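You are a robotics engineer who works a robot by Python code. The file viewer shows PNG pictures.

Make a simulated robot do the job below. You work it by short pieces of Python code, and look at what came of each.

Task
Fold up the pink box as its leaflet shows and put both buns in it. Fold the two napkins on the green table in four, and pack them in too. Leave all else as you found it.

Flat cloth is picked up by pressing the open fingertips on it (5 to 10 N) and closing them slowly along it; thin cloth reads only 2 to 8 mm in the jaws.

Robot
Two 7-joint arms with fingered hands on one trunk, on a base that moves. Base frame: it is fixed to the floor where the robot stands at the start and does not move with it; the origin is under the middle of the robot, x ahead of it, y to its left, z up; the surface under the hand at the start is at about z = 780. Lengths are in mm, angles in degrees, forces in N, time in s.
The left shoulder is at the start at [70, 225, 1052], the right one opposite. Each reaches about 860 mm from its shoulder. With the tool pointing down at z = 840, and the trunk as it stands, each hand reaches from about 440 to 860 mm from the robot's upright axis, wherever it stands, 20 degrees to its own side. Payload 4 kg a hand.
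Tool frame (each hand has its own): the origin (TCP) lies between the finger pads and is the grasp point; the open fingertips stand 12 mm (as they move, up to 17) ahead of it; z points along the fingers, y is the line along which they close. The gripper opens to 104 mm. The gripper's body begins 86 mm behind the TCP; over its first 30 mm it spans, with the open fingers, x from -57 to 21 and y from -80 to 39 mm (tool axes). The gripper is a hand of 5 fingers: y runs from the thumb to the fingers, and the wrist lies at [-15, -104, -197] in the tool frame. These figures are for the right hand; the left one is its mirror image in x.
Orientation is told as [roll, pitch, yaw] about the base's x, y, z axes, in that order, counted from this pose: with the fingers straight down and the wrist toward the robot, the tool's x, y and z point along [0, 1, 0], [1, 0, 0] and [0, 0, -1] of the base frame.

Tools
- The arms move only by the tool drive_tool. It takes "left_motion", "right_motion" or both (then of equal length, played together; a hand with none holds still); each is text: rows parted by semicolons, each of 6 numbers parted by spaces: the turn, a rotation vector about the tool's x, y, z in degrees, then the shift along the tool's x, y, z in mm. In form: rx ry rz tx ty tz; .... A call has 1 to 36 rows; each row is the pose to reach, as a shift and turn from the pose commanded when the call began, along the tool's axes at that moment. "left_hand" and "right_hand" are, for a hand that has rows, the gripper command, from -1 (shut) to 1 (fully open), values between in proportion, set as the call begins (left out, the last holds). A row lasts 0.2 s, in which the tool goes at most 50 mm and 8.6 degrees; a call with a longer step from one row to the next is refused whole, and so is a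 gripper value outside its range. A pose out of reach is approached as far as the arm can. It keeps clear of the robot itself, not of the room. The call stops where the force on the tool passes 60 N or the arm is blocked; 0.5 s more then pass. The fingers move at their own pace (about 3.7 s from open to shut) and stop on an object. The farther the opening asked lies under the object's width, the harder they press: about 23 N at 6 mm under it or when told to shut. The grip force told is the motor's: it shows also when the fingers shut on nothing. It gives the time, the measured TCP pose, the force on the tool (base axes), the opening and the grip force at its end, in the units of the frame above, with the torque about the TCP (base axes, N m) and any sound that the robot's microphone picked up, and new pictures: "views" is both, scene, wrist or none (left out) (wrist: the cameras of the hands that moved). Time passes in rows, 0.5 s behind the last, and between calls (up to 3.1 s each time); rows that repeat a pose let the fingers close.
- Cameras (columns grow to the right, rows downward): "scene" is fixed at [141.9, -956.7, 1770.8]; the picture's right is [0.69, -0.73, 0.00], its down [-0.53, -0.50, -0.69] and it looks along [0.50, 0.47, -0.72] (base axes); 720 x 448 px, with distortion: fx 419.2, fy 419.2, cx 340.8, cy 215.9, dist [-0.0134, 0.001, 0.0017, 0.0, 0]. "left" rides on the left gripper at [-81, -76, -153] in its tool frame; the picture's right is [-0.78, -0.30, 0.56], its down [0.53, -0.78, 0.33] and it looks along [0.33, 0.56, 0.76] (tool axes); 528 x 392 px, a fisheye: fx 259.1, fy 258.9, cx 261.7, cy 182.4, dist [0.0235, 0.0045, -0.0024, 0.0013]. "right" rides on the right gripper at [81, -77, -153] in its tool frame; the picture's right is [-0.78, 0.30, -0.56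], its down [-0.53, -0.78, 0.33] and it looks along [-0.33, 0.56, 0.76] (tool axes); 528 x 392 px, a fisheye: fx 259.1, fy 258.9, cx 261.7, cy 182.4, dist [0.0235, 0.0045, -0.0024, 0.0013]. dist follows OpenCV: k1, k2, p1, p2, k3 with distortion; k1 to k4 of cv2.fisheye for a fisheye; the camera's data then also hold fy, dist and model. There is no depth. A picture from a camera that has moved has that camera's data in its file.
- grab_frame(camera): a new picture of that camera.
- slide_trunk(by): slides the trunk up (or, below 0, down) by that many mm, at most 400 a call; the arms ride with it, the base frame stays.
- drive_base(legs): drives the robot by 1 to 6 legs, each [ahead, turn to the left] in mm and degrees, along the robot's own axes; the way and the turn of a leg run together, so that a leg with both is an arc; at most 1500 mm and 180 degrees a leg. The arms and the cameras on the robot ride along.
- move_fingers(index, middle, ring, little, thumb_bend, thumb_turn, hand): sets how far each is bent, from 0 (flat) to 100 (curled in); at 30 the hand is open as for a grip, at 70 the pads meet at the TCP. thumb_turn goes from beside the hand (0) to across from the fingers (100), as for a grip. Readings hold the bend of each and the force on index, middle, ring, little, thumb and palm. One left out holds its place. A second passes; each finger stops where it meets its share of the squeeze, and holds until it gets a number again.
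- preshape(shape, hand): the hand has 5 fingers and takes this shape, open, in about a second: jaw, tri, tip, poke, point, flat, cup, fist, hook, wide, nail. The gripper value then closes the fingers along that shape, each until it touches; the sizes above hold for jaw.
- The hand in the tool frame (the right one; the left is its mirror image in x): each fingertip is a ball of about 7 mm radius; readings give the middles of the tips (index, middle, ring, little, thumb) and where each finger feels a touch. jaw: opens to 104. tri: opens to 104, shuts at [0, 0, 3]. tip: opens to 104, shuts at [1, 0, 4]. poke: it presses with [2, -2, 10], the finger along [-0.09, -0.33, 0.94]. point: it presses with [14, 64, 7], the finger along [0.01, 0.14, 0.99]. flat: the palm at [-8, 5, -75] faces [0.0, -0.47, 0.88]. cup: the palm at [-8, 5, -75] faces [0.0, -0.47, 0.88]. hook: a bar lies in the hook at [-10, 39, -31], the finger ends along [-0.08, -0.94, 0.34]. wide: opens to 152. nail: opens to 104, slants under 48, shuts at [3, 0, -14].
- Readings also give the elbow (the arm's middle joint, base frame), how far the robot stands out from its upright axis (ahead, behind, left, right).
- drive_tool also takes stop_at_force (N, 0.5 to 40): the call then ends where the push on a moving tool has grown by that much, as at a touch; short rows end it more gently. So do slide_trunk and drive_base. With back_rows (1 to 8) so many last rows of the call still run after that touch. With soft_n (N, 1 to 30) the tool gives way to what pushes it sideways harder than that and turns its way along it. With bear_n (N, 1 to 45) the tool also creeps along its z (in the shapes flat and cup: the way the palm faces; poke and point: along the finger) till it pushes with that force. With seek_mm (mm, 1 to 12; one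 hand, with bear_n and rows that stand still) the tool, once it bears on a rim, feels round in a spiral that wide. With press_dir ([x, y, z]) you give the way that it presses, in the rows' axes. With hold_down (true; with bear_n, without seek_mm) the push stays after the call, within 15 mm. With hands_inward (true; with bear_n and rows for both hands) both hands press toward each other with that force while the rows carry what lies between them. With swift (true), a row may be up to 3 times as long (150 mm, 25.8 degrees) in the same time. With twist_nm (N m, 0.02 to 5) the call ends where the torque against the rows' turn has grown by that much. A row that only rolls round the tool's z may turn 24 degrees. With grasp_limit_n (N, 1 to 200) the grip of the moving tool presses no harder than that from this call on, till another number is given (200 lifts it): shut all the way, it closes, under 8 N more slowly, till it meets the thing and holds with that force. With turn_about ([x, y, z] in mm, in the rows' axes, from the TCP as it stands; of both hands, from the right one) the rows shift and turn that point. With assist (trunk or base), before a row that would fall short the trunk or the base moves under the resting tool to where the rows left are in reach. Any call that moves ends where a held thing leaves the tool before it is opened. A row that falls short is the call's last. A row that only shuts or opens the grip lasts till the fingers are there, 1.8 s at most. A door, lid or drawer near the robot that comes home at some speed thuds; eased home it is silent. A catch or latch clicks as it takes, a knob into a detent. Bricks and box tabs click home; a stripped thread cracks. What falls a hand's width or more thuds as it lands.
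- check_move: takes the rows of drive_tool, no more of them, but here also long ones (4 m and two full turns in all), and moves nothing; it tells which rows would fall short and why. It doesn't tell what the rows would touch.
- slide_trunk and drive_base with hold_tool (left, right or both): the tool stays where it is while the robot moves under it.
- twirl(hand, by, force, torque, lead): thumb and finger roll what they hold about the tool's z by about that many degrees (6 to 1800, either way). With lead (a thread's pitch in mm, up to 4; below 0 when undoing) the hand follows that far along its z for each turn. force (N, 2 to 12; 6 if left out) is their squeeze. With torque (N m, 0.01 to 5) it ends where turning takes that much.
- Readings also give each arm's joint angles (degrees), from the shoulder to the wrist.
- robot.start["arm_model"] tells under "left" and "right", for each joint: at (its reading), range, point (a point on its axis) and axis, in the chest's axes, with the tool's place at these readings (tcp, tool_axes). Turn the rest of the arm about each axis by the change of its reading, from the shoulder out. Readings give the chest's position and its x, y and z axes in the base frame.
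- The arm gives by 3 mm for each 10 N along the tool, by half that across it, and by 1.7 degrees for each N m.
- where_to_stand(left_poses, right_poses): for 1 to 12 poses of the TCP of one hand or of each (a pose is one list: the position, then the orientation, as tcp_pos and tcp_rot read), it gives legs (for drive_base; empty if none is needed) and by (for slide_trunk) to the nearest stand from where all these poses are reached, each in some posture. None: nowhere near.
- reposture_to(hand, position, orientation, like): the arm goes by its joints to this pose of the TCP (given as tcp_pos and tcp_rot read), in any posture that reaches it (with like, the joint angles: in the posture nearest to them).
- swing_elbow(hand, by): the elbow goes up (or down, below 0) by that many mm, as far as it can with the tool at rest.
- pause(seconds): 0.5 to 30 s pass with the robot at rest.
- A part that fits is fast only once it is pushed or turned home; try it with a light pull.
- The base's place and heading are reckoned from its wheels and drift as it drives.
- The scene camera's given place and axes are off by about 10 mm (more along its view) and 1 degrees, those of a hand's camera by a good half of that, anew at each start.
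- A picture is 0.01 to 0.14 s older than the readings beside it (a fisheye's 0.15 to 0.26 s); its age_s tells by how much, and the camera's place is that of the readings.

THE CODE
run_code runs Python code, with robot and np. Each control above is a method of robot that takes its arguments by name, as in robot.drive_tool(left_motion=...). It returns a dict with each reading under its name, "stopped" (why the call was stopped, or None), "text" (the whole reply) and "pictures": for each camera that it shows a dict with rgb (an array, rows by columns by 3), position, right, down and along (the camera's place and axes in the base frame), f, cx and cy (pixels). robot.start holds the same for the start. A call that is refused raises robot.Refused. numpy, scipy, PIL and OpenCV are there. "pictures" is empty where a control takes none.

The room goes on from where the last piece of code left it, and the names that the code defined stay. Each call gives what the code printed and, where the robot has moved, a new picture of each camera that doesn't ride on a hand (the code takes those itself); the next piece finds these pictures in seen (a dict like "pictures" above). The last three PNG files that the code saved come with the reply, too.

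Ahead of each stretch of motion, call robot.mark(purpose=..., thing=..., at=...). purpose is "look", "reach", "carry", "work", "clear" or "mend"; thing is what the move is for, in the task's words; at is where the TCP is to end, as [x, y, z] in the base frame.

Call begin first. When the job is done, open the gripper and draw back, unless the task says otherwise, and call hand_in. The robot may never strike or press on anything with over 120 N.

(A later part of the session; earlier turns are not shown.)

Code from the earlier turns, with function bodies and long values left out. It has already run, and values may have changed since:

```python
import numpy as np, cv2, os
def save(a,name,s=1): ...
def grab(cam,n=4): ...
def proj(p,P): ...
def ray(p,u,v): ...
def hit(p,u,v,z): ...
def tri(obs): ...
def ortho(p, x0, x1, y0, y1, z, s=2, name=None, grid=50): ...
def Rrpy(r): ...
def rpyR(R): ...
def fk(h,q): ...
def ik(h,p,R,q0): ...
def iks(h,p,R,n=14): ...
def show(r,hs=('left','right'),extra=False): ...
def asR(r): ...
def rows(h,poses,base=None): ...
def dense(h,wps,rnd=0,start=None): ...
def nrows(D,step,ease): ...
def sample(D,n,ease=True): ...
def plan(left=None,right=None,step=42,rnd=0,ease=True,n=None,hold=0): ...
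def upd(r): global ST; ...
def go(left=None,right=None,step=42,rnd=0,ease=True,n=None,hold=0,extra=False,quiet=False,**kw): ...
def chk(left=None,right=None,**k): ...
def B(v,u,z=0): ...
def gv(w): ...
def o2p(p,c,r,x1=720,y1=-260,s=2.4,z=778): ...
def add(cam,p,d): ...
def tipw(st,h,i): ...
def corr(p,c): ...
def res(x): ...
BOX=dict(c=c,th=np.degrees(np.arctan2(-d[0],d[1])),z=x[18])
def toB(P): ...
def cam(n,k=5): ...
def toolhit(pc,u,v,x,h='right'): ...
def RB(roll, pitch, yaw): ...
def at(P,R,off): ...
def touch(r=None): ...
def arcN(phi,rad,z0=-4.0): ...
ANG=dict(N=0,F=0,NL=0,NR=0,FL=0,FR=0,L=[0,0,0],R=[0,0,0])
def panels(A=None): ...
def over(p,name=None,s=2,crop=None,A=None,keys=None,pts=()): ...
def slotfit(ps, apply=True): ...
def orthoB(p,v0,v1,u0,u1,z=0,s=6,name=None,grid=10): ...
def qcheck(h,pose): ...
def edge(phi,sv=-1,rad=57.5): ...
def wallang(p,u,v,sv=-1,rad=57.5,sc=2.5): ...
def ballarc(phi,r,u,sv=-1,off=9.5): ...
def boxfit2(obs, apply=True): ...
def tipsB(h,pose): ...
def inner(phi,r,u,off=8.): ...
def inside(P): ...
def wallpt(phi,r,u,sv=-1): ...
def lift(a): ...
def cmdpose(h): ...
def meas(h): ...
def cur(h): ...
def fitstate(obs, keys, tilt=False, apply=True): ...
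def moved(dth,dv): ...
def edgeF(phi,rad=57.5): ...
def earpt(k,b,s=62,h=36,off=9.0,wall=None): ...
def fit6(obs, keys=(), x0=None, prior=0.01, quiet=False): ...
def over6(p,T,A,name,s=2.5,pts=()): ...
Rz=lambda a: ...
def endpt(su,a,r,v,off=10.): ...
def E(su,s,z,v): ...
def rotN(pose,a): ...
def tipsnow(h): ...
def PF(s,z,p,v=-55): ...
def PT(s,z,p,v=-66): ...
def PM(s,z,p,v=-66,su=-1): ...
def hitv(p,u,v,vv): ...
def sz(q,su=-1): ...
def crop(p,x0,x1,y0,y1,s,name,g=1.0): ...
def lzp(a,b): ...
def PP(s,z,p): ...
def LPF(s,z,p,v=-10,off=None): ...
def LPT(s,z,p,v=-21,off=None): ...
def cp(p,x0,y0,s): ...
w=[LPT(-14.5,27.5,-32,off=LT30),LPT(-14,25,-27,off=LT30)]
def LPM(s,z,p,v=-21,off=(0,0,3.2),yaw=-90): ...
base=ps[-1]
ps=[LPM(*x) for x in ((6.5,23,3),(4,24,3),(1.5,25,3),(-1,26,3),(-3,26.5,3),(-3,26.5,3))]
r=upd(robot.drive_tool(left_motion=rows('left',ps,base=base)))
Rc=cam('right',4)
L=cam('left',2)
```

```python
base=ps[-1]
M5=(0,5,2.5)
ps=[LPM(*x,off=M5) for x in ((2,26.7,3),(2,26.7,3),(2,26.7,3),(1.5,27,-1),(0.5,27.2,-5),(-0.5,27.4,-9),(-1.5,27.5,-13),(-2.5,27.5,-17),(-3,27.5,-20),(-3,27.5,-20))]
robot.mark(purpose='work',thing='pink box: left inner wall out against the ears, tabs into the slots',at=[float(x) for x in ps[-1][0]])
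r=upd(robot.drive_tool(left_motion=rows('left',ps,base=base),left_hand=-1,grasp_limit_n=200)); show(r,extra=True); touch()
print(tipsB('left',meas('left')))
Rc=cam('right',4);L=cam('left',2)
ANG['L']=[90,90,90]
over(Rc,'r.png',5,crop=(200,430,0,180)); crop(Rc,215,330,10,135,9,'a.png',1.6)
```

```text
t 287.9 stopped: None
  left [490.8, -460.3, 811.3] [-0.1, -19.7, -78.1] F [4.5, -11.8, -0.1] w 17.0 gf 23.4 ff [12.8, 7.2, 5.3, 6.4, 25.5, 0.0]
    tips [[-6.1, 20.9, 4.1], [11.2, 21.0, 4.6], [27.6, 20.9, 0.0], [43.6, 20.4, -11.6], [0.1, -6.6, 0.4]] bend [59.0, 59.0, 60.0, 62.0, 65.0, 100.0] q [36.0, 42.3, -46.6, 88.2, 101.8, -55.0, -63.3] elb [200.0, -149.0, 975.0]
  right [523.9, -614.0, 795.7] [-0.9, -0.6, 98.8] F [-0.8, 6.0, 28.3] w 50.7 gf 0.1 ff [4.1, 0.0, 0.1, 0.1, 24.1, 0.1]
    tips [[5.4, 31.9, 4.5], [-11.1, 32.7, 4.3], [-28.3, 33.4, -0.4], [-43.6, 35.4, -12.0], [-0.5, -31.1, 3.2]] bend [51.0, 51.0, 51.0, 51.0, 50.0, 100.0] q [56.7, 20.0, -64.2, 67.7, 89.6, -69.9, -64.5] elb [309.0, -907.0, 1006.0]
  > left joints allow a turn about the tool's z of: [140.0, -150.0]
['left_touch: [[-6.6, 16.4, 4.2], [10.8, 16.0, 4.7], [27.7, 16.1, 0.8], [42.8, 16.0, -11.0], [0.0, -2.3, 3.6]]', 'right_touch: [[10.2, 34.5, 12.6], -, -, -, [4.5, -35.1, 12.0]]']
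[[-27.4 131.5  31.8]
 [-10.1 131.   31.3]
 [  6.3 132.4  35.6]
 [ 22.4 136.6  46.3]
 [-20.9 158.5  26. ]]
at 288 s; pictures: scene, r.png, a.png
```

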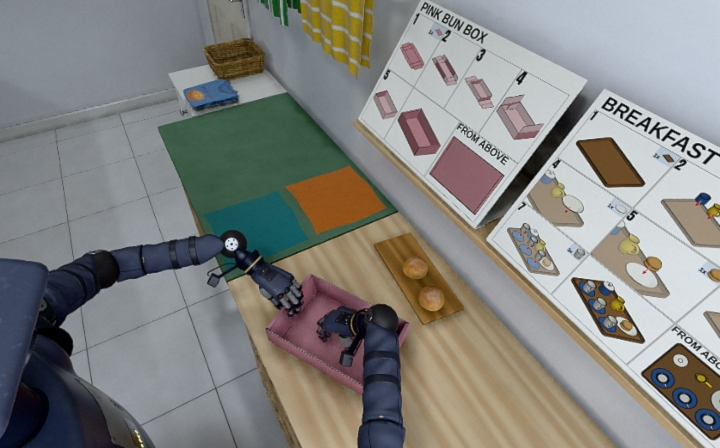

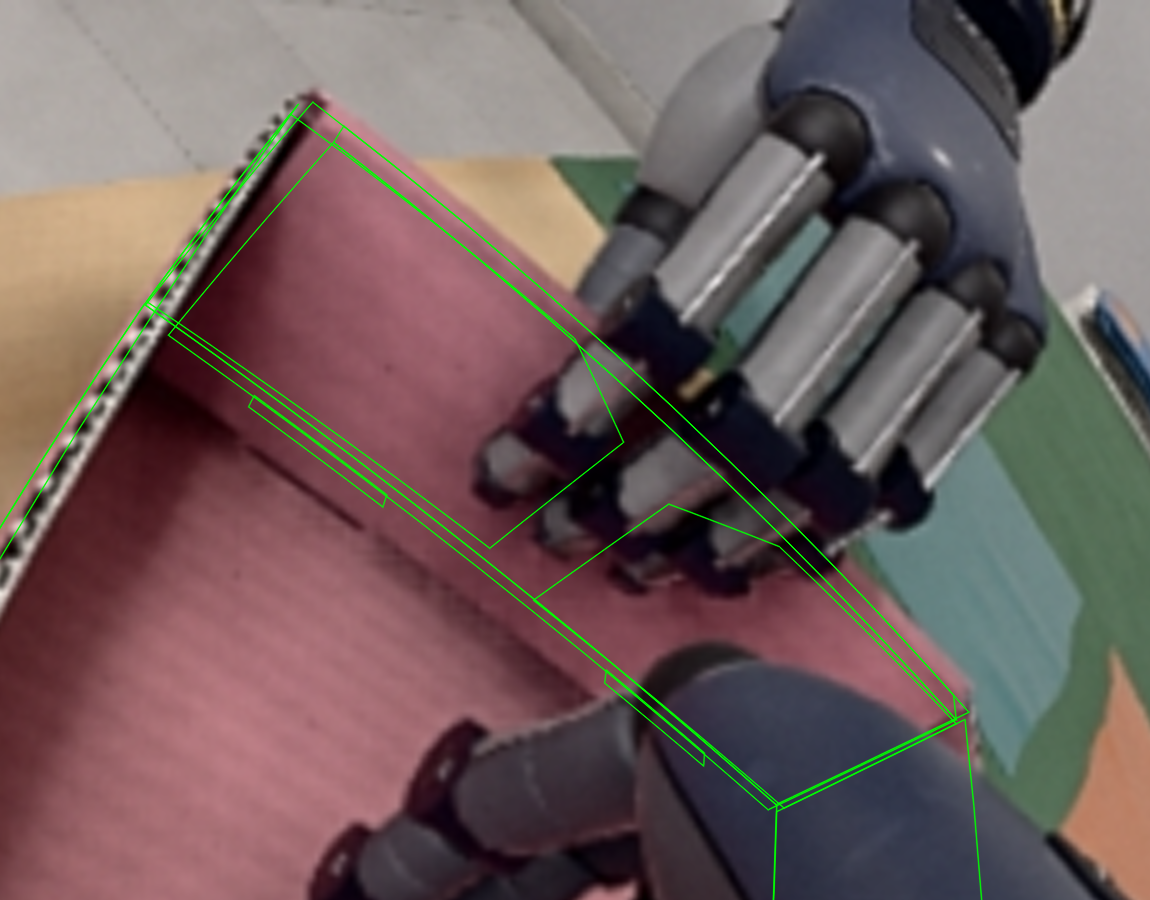

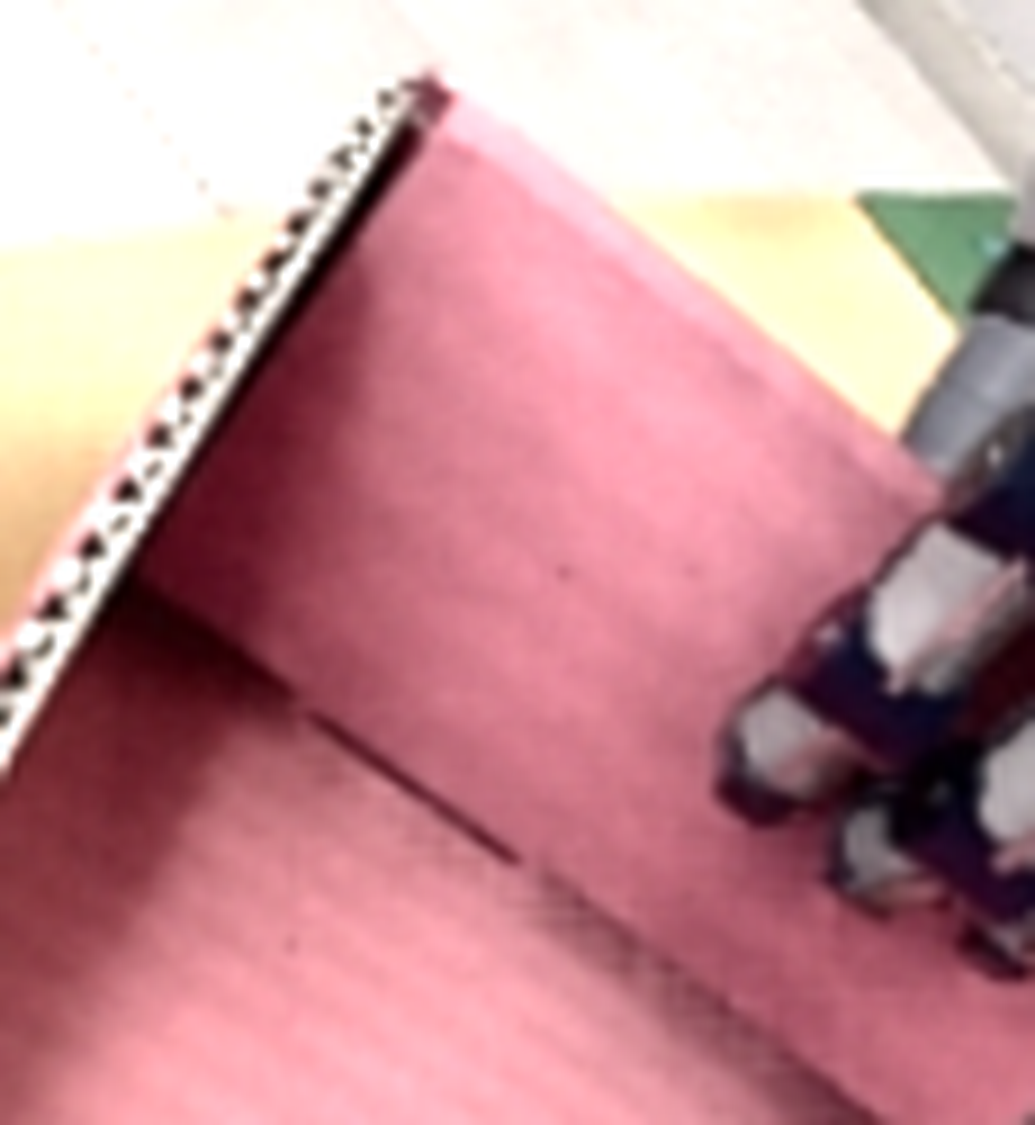

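```python
base=ps[-1]
BOX['c']=BOX['c']+2.5*(B(0,1)-B(0,0))[:2]
FO=(0,20.5,4)
ps=[LPM(*x,off=FO) for x in ((18.5,32,-18),(20.5,29,-14),(22.5,23,-8),(24.5,17,-1),(26,12,6),(26.5,10,12))]
r=upd(robot.drive_tool(left_motion=rows('left',ps,base=base),left_hand=gv(27))); show(r,extra=True); touch()
print(tipsB('left',meas('left')))
Rc=cam('right',4)
over(Rc,'r.png',5,crop=(200,430,0,180)); crop(Rc,215,330,10,135,9,'a.png',1.6)
```

```text
t 289.7 stopped: None
  left [494.0, -467.6, 801.4] [0.0, 12.0, -77.1] F [0.5, 0.3, 1.8] w 28.6 gf 9.9 ff [3.1, 1.3, 1.0, 0.0, 8.1, 0.0]
    tips [[-6.5, 23.4, 4.0], [10.9, 25.4, 4.0], [27.7, 21.8, -0.2], [41.6, 23.2, -11.4], [-0.4, -15.1, 1.6]] bend [57.0, 57.0, 59.0, 60.0, 62.0, 100.0] q [54.1, 34.2, -64.7, 88.4, 73.9, -70.6, -31.9] elb [273.9, -190.0, 1014.0]
  right [523.8, -613.1, 795.5] [-0.9, -0.2, 98.8] F [-0.7, 5.9, 27.5] w 51.3 gf 0.1 ff [5.7, 0.1, 0.0, 0.1, 22.4, 0.1]
    tips [[5.4, 31.9, 4.5], [-11.1, 32.7, 4.3], [-28.3, 33.4, -0.4], [-43.6, 35.4, -12.0], [-0.5, -31.1, 3.2]] bend [51.0, 51.0, 51.0, 51.0, 49.0, 100.0] q [56.8, 19.9, -64.3, 67.6, 89.4, -69.9, -64.5] elb [309.0, -906.0, 1007.0]
  > left joints allow a turn about the tool's z of: [140.0, -190.0]
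['left_touch: [[-6.9, 19.8, 6.5], [10.9, 19.4, 5.9], [26.9, 18.1, 2.3], -, [0.0, -9.6, 0.9]]', 'right_touch: [[10.1, 34.2, 12.5], -, -, -, [3.8, -36.6, 12.1]]']
[[-25.9 120.1   9.9]
 [ -8.5 118.2   9.5]
 [  8.3 120.9  14.4]
 [ 22.2 117.3  25. ]
 [-20.  157.2  20.3]]
at 290 s; pictures: scene, r.png, a.png
```

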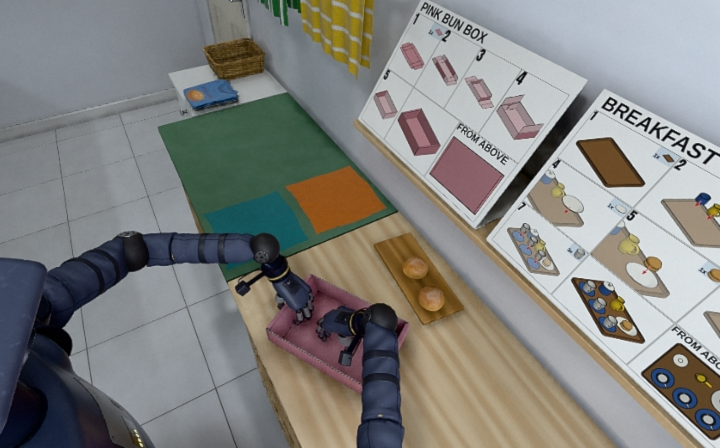

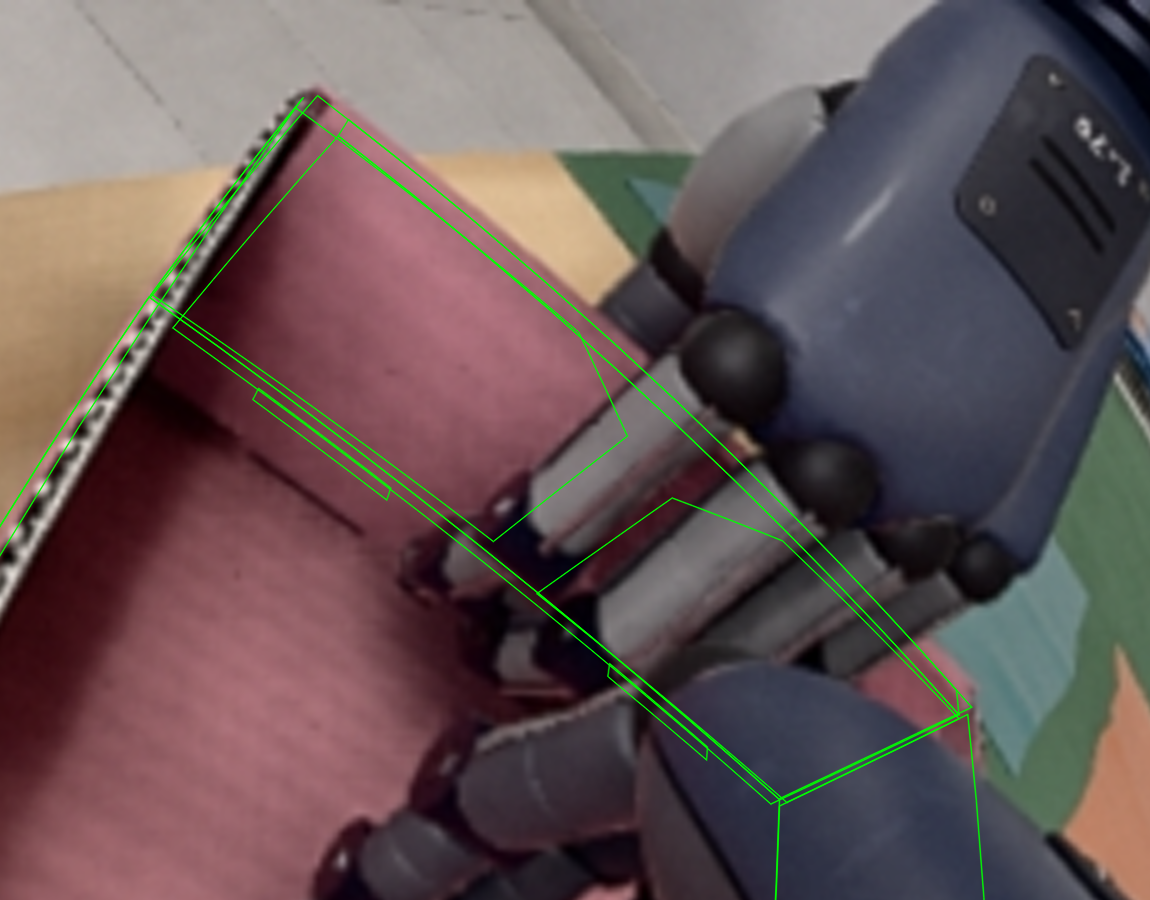

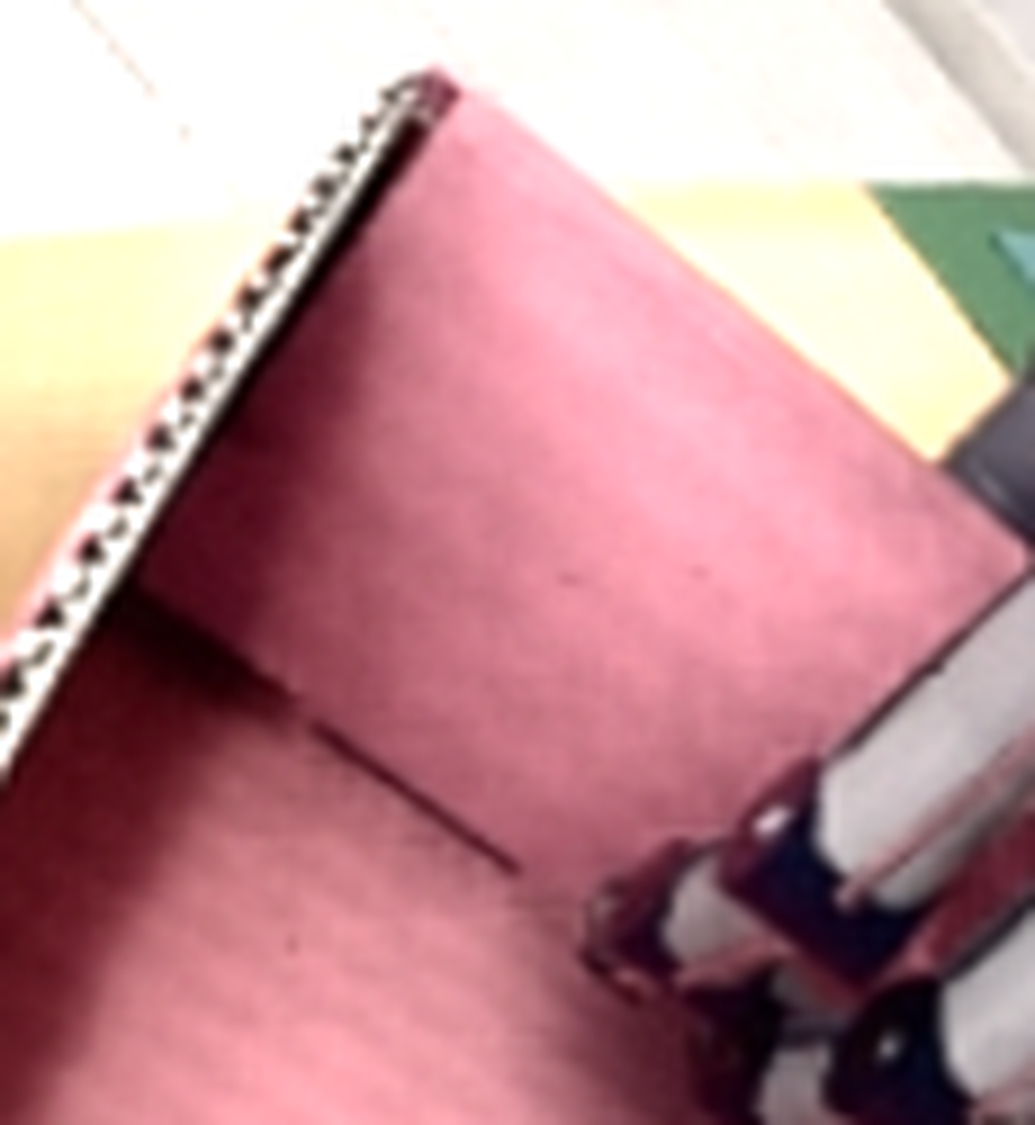

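```python
base=ps[-1]
M=(0,4.5,2.8); q=sz(toB(base[0]+base[1]@np.array(M)),1); print(q)
s0,z0=q
ps=[LPM(s0-ds,z0+dz,p,off=M) for ds,dz,p in ((1,0,12),(2,0,12),(3,0,9),(4,0,5),(5,0,1),(6,0,-3),(7,-.3,-7),(8,-.6,-11),(9,-.9,-15),(9.5,-1,-18),(10,-1,-20),(10,-1,-20))]
U=B(0,1)-B(0,0)
r=upd(robot.drive_tool(left_motion=rows('left',ps,base=base),left_hand=-1,bear_n=10,press_dir=[float(x) for x in base[1].T@U])); show(r,extra=True); touch()
print(tipsB('left',meas('left')))
Rc=cam('right',4)
over(Rc,'r.png',5,crop=(200,430,0,180)); crop(Rc,215,330,10,135,9,'a.png',1.6)
```

```text
[11.1 14.5]
t 292.5 stopped: None
  left [490.7, -455.6, 797.3] [-0.2, -19.4, -78.1] F [4.0, -11.5, 0.5] w 15.6 gf 22.9 ff [11.3, 5.0, 5.6, 7.2, 21.5, 0.0]
    tips [[-5.7, 17.5, 3.9], [10.5, 16.7, 3.9], [28.5, 18.1, -0.6], [42.0, 21.5, -12.5], [0.0, -1.2, -0.8]] bend [63.0, 62.0, 62.0, 61.0, 77.0, 100.0] q [35.6, 42.2, -47.5, 86.4, 102.7, -54.5, -65.7] elb [199.0, -150.0, 974.0]
  right [524.0, -613.5, 795.4] [-0.8, -0.4, 98.8] F [-1.5, 5.4, 29.7] w 51.7 gf 0.0 ff [9.0, 0.1, 0.0, 0.0, 19.8, 0.0]
    tips [[6.8, 33.6, 3.6], [-11.1, 32.7, 4.3], [-28.3, 33.4, -0.4], [-43.6, 35.4, -12.0], [-0.5, -31.1, 3.2]] bend [50.0, 51.0, 51.0, 51.0, 51.0, 100.0] q [56.8, 19.9, -64.3, 67.7, 89.5, -69.9, -64.4] elb [309.0, -906.0, 1007.0]
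  > left joints allow a turn about the tool's z of: [130.0, -150.0]
['left_touch: [[-6.8, 12.1, 3.0], [10.7, 13.7, 2.2], [28.4, 12.7, 0.1], [46.7, 24.8, -37.2], [-0.5, 4.4, 0.6]]', 'right_touch: [[10.2, 34.9, 11.6], -, -, -, [4.2, -36.2, 11.3]]']
[[-26.1 136.8  16.7]
 [ -9.8 137.4  16.4]
 [  8.2 137.3  21.1]
 [ 21.7 137.9  33.4]
 [-20.1 156.   14.9]]
at 293 s; pictures: scene, r.png, a.png
```

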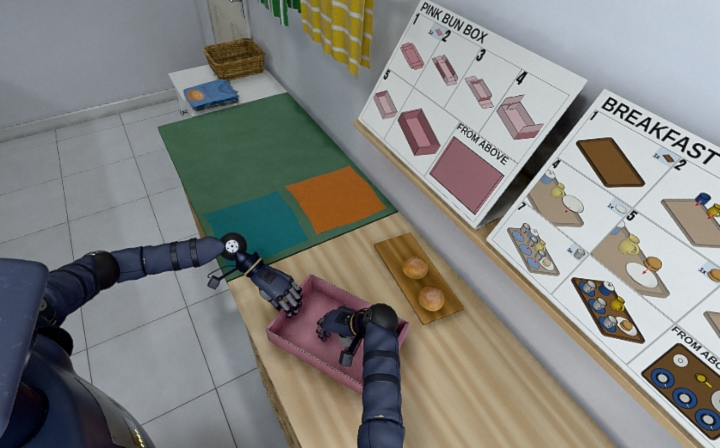

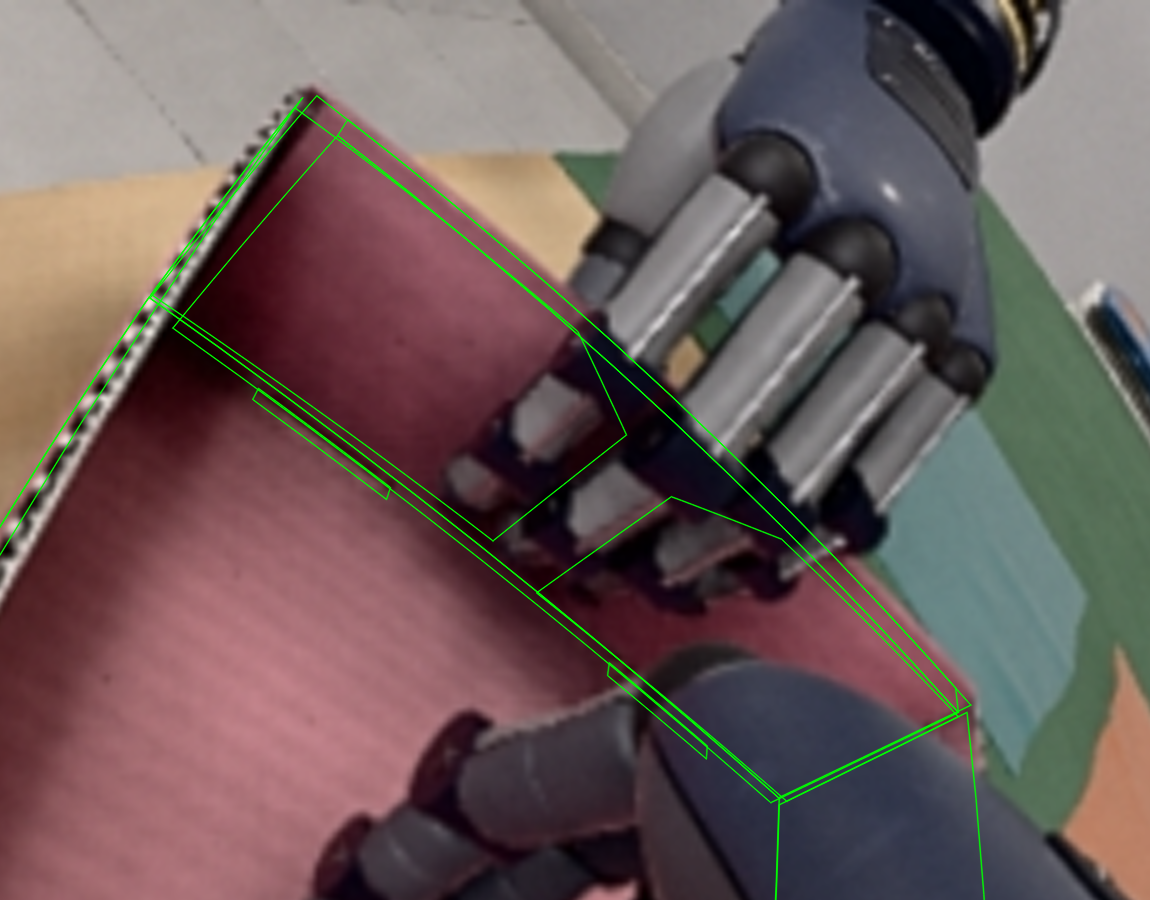

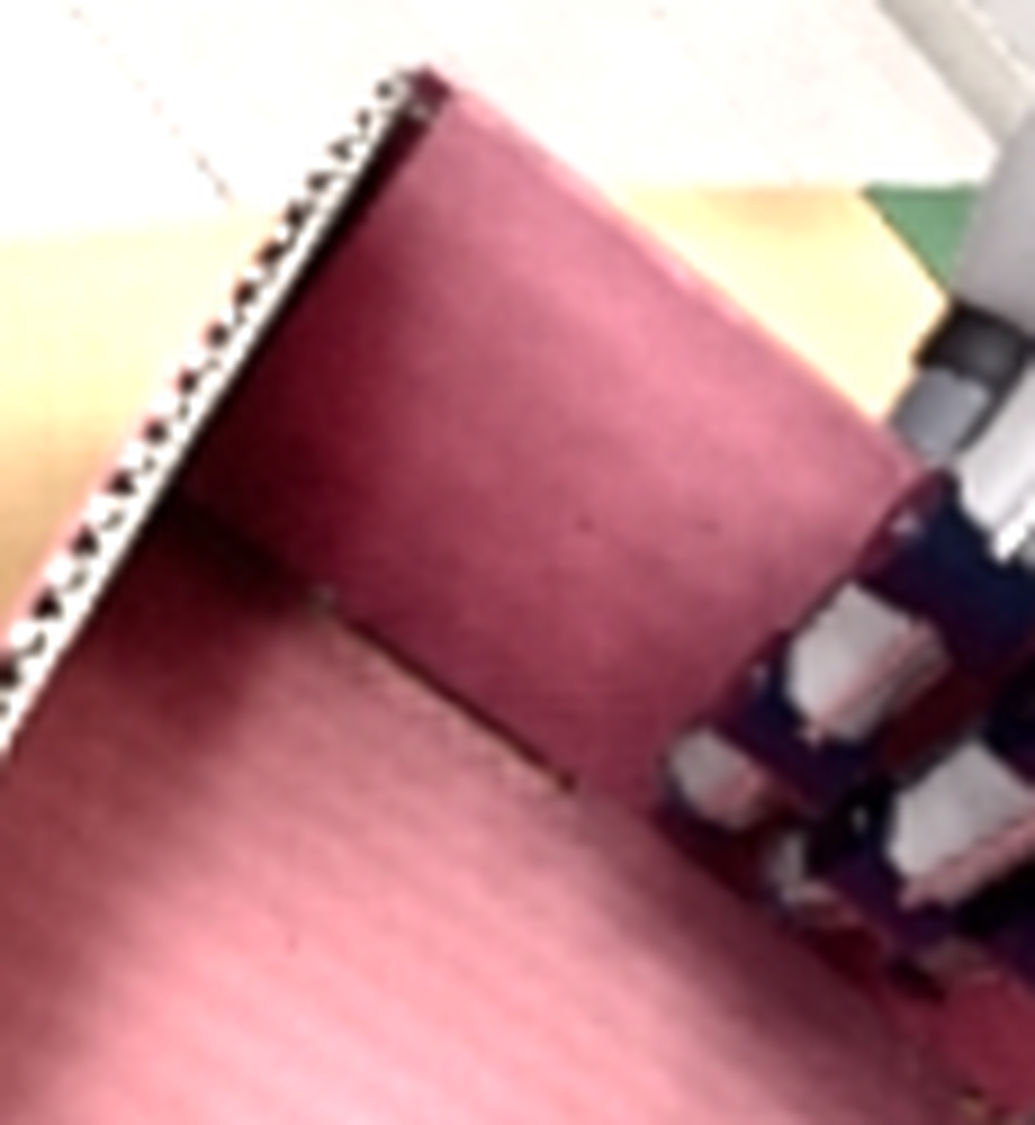

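```python
base=ps[-1]
M2=np.array([0,8,1.6]); s0,z0=sz(toB(base[0]+base[1]@M2),1); print(s0,z0)
ps=[LPM(s0+ds,z0+dz,p,off=M2) for ds,dz,p in ((.4,-.5,-15),(.8,-1,-10),(1.2,-2,-5),(1.5,-3,0),(1.5,-3.5,3))]
r=upd(robot.drive_tool(left_motion=rows('left',ps,base=base))); show(r,extra=True); touch()
print(tipsB('left',meas('left')))
Rc=cam('right',4)
over(Rc,'r.png',5,crop=(200,430,0,180)); crop(Rc,215,330,10,135,9,'a.png',1.6)
```

```text
4.0 15.8
t 293.8 stopped: None
  left [491.2, -456.4, 800.7] [0.1, 2.0, -77.5] F [3.7, -6.4, 1.3] w 15.0 gf 23.0 ff [10.4, 5.1, 4.0, 0.0, 14.3, 0.0]
    tips [[-5.6, 15.7, 3.4], [11.1, 16.2, 3.2], [28.2, 16.2, -0.7], [41.4, 18.8, -12.2], [-0.7, -1.7, 0.8]] bend [64.0, 63.0, 64.0, 63.0, 75.0, 100.0] q [48.2, 39.4, -59.0, 90.4, 80.9, -63.5, -40.6] elb [244.0, -164.0, 1003.0]
  right [523.5, -612.8, 795.3] [-0.9, -0.1, 98.8] F [-2.7, 6.1, 27.3] w 51.7 gf 0.1 ff [2.0, 1.3, 0.1, 0.1, 25.2, 0.0]
    tips [[5.7, 31.7, 3.3], [-11.1, 32.7, 4.3], [-28.3, 33.4, -0.4], [-43.6, 35.4, -12.0], [0.0, -32.7, 3.2]] bend [51.0, 51.0, 51.0, 51.0, 50.0, 100.0] q [56.8, 19.9, -64.4, 67.7, 89.2, -69.9, -64.3] elb [309.0, -906.0, 1007.0]
  > left joints allow a turn about the tool's z of: [140.0, -120.0]
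['left_touch: [[-6.1, 11.3, 3.5], [11.2, 12.6, 2.7], [27.0, 11.5, 0.0], -, [-1.4, 2.4, 0.5]]', 'right_touch: [[10.2, 34.3, 11.4], [-7.4, 30.5, 11.5], -, -, [3.4, -37.0, 12.6]]']
[[-25.4 138.1  14. ]
 [ -8.7 137.6  14.2]
 [  8.4 137.4  18.2]
 [ 21.5 134.4  29.6]
 [-20.5 155.4  17.2]]
at 294 s; pictures: scene, r.png, a.png
```

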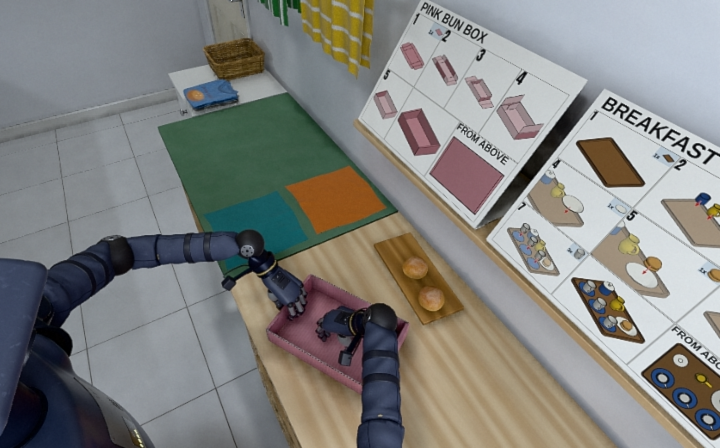

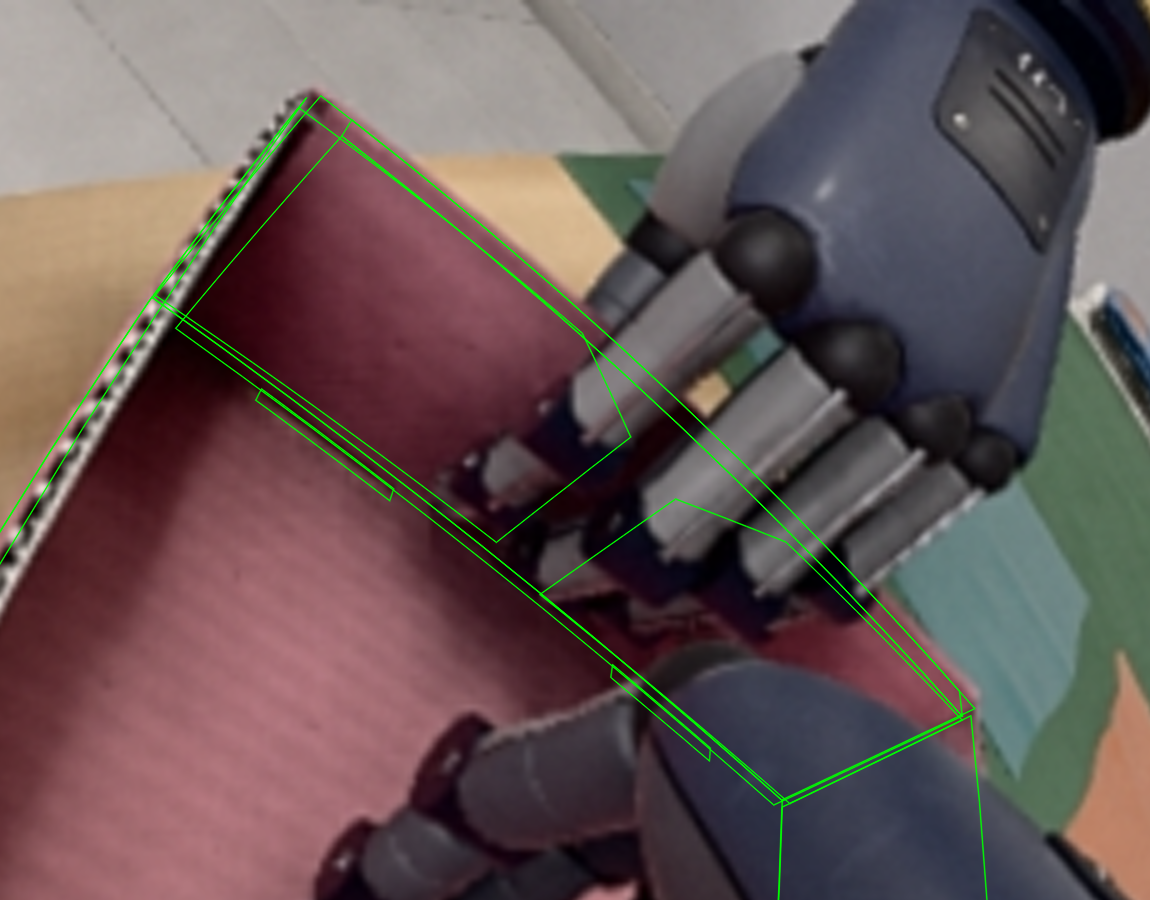

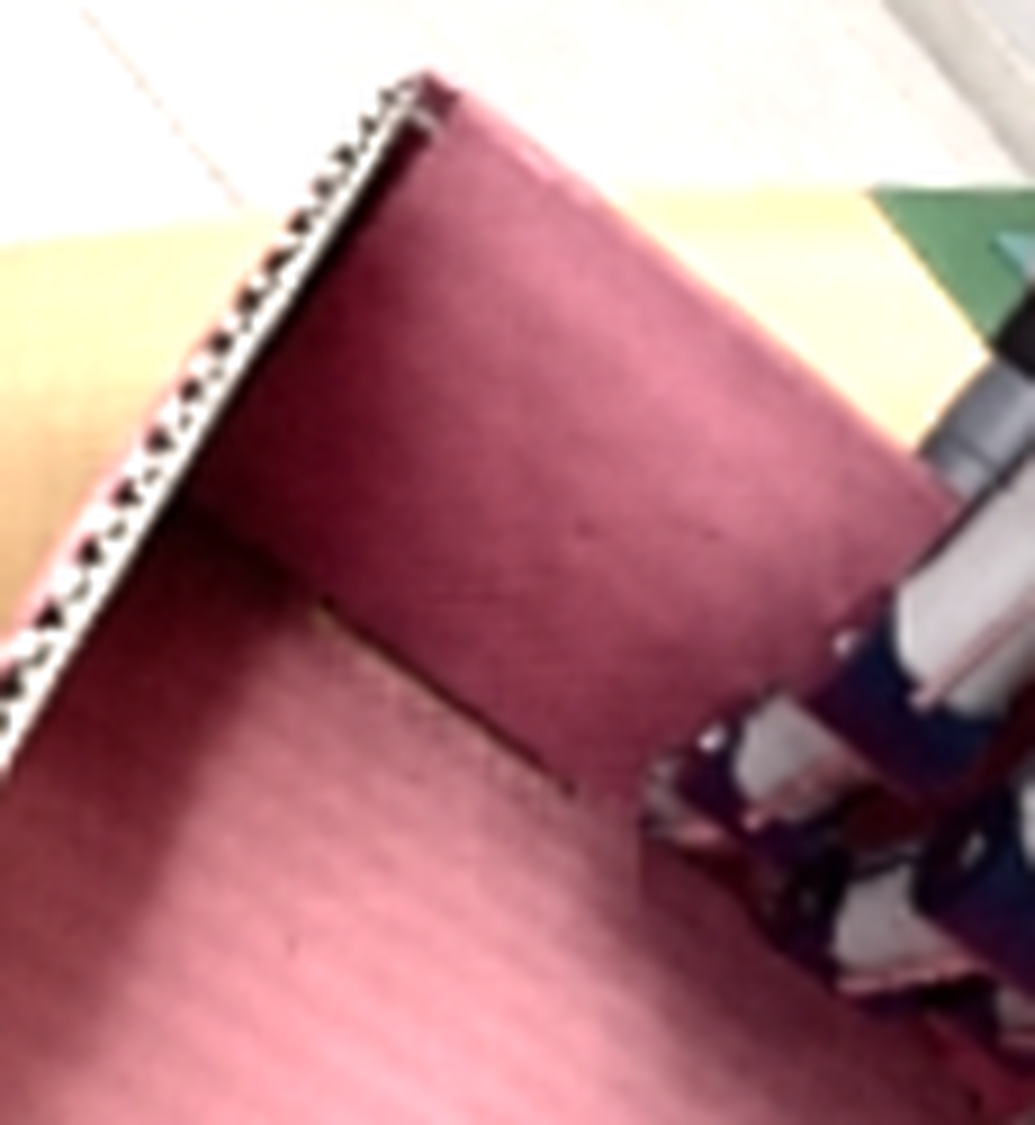

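```python
base=ps[-1]
s0,z0=sz(toB(base[0]+base[1]@M2),1)
ps=[LPM(s0+ds,z0+dz,p,off=M2) for ds,dz,p in ((0,-1.5,6),(0,-3,9),(0,-4.5,12),(0,-6,14))]
r=upd(robot.drive_tool(left_motion=rows('left',ps,base=base))); show(r,extra=True); touch()
print(tipsB('left',meas('left')))
Rc=cam('right',4)
crop(Rc,215,330,10,135,9,'a.png',1.6)
```

```text
t 295.1 stopped: None
  left [491.7, -458.5, 801.0] [0.3, 12.7, -77.1] F [1.7, -3.1, 11.5] w 14.3 gf 23.5 ff [11.7, 4.2, 2.8, 0.1, 16.3, 0.0]
    tips [[-5.5, 14.5, 3.2], [10.6, 16.0, 1.4], [26.7, 15.1, -0.9], [42.5, 17.9, -12.9], [-0.3, -3.9, 1.3]] bend [65.0, 65.0, 65.0, 64.0, 74.0, 100.0] q [53.4, 35.1, -63.9, 89.1, 73.4, -71.4, -32.5] elb [270.0, -186.0, 1013.0]
  right [523.9, -612.9, 795.4] [-1.0, -0.8, 98.7] F [0.2, 5.8, 26.4] w 51.0 gf 0.0 ff [8.8, 0.1, 0.0, 0.0, 19.5, 0.0]
    tips [[6.5, 32.3, 4.0], [-11.1, 32.7, 4.3], [-28.3, 33.4, -0.4], [-43.6, 35.4, -12.0], [0.0, -32.7, 3.2]] bend [51.0, 51.0, 51.0, 51.0, 50.0, 100.0] q [56.6, 19.9, -64.1, 67.3, 89.7, -69.7, -64.9] elb [309.0, -906.0, 1006.0]
  > left joints allow a turn about the tool's z of: [140.0, -190.0]
['left_touch: [[-6.3, 11.4, 4.0], [11.3, 11.4, 3.5], [27.2, 9.9, 0.2], -, [-0.3, -0.9, 0.1]]', 'right_touch: [[10.5, 34.0, 12.2], -, -, -, [4.6, -37.1, 11.5]]']
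[[-25.2 138.1  11.9]
 [ -9.1 136.3  13.5]
 [  7.  136.7  16. ]
 [ 22.8 131.4  27.2]
 [-20.1 155.6  17.9]]
at 295 s; pictures: scene, a.png
```

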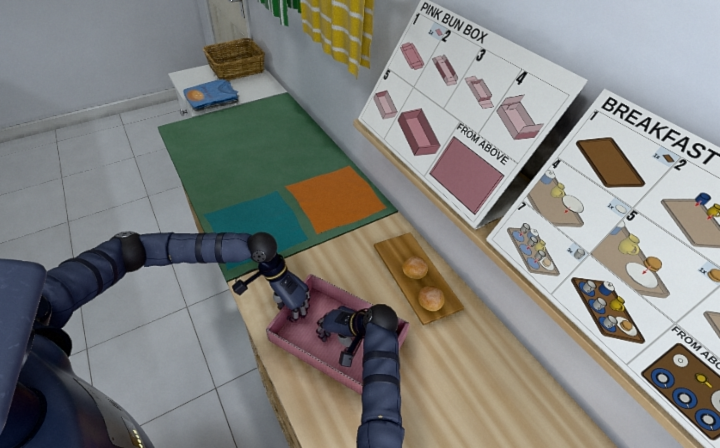

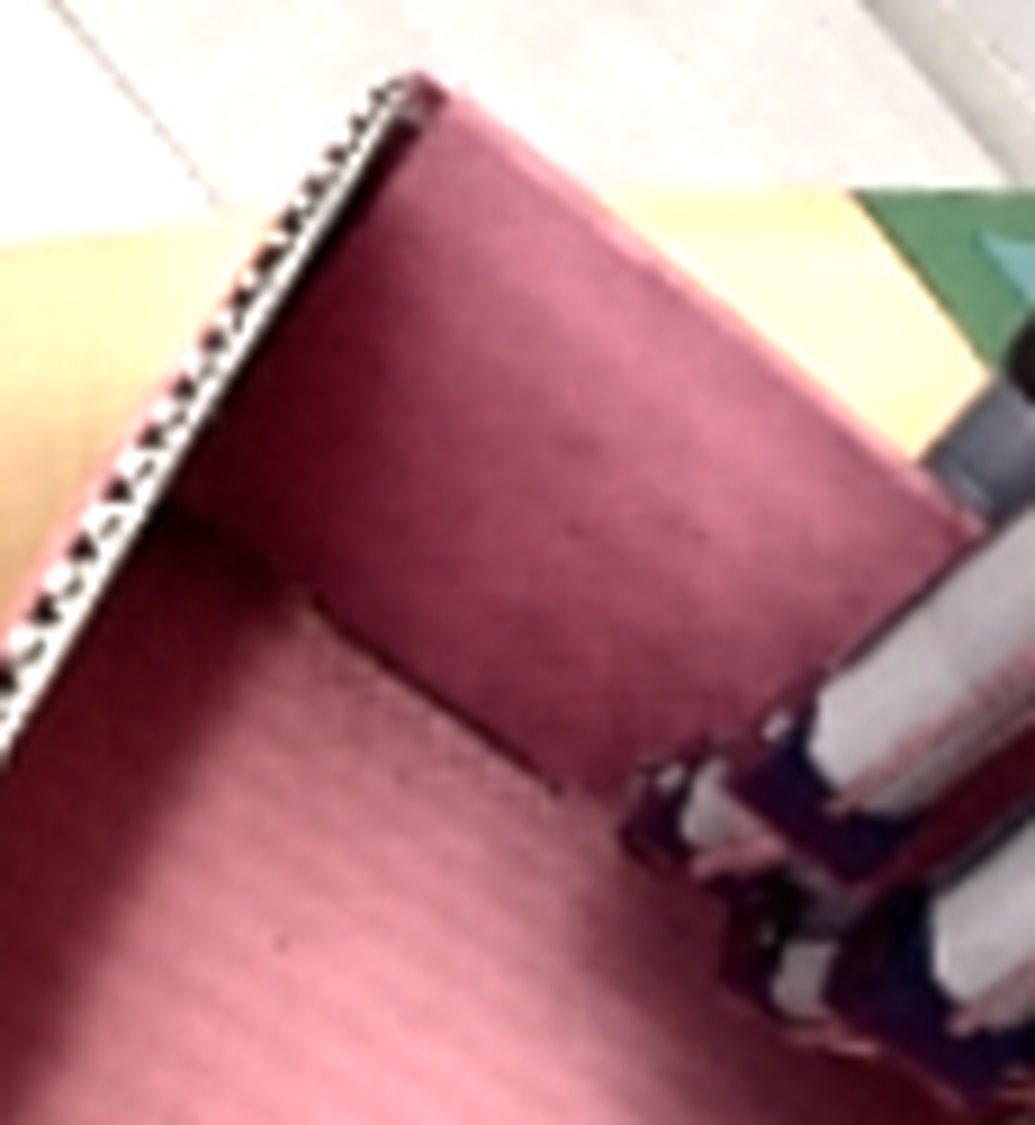

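```python
print(r['text'][-600:])
Rc=cam('right',16);L=cam('left',10)
crop(Rc,240,295,62,110,20,'a.png',2.0)
im=orthoB(Rc,-100,-15,120,165,0,10,None); im2=orthoB(Rc,15,100,120,165,0,10,None)
save(np.clip(np.hstack([im,im2])*1.8,0,255),'o.png')
save(L['rgb'],'l.png',2.5)
```

```text
0.0]
right_fingertips: [[6.5, 32.3, 4.0], [-11.1, 32.7, 4.3], [-28.3, 33.4, -0.4], [-43.6, 35.4, -12.0], [0.0, -32.7, 3.2]]
right_touch: [[10.5, 34.0, 12.2], -, -, -, [4.6, -37.1, 11.5]]
right_joint angles: [56.6, 19.9, -64.1, 67.3, 89.7, -69.7, -64.9]
right_elbow: [309.0, -906.0, 1006.0]
left joints allow a turn about the tool's z of: [140.0, -190.0]
trunk travel left (down, up): [-667.0, 273.0]
robot x, y, heading: [-31.1, -589.5, -0.0]
stands out: [640.0, 270.0, 480.0, 400.0]
chest position: [-34.6, -585.3, 1172.8]
chest axes: [[1.0, 0.0, 0.004], [0.0, 1.0, -0.0004], [-0.004, 0.0004, 1.0]]
at 295 s; pictures: a.png, o.png, l.png
```

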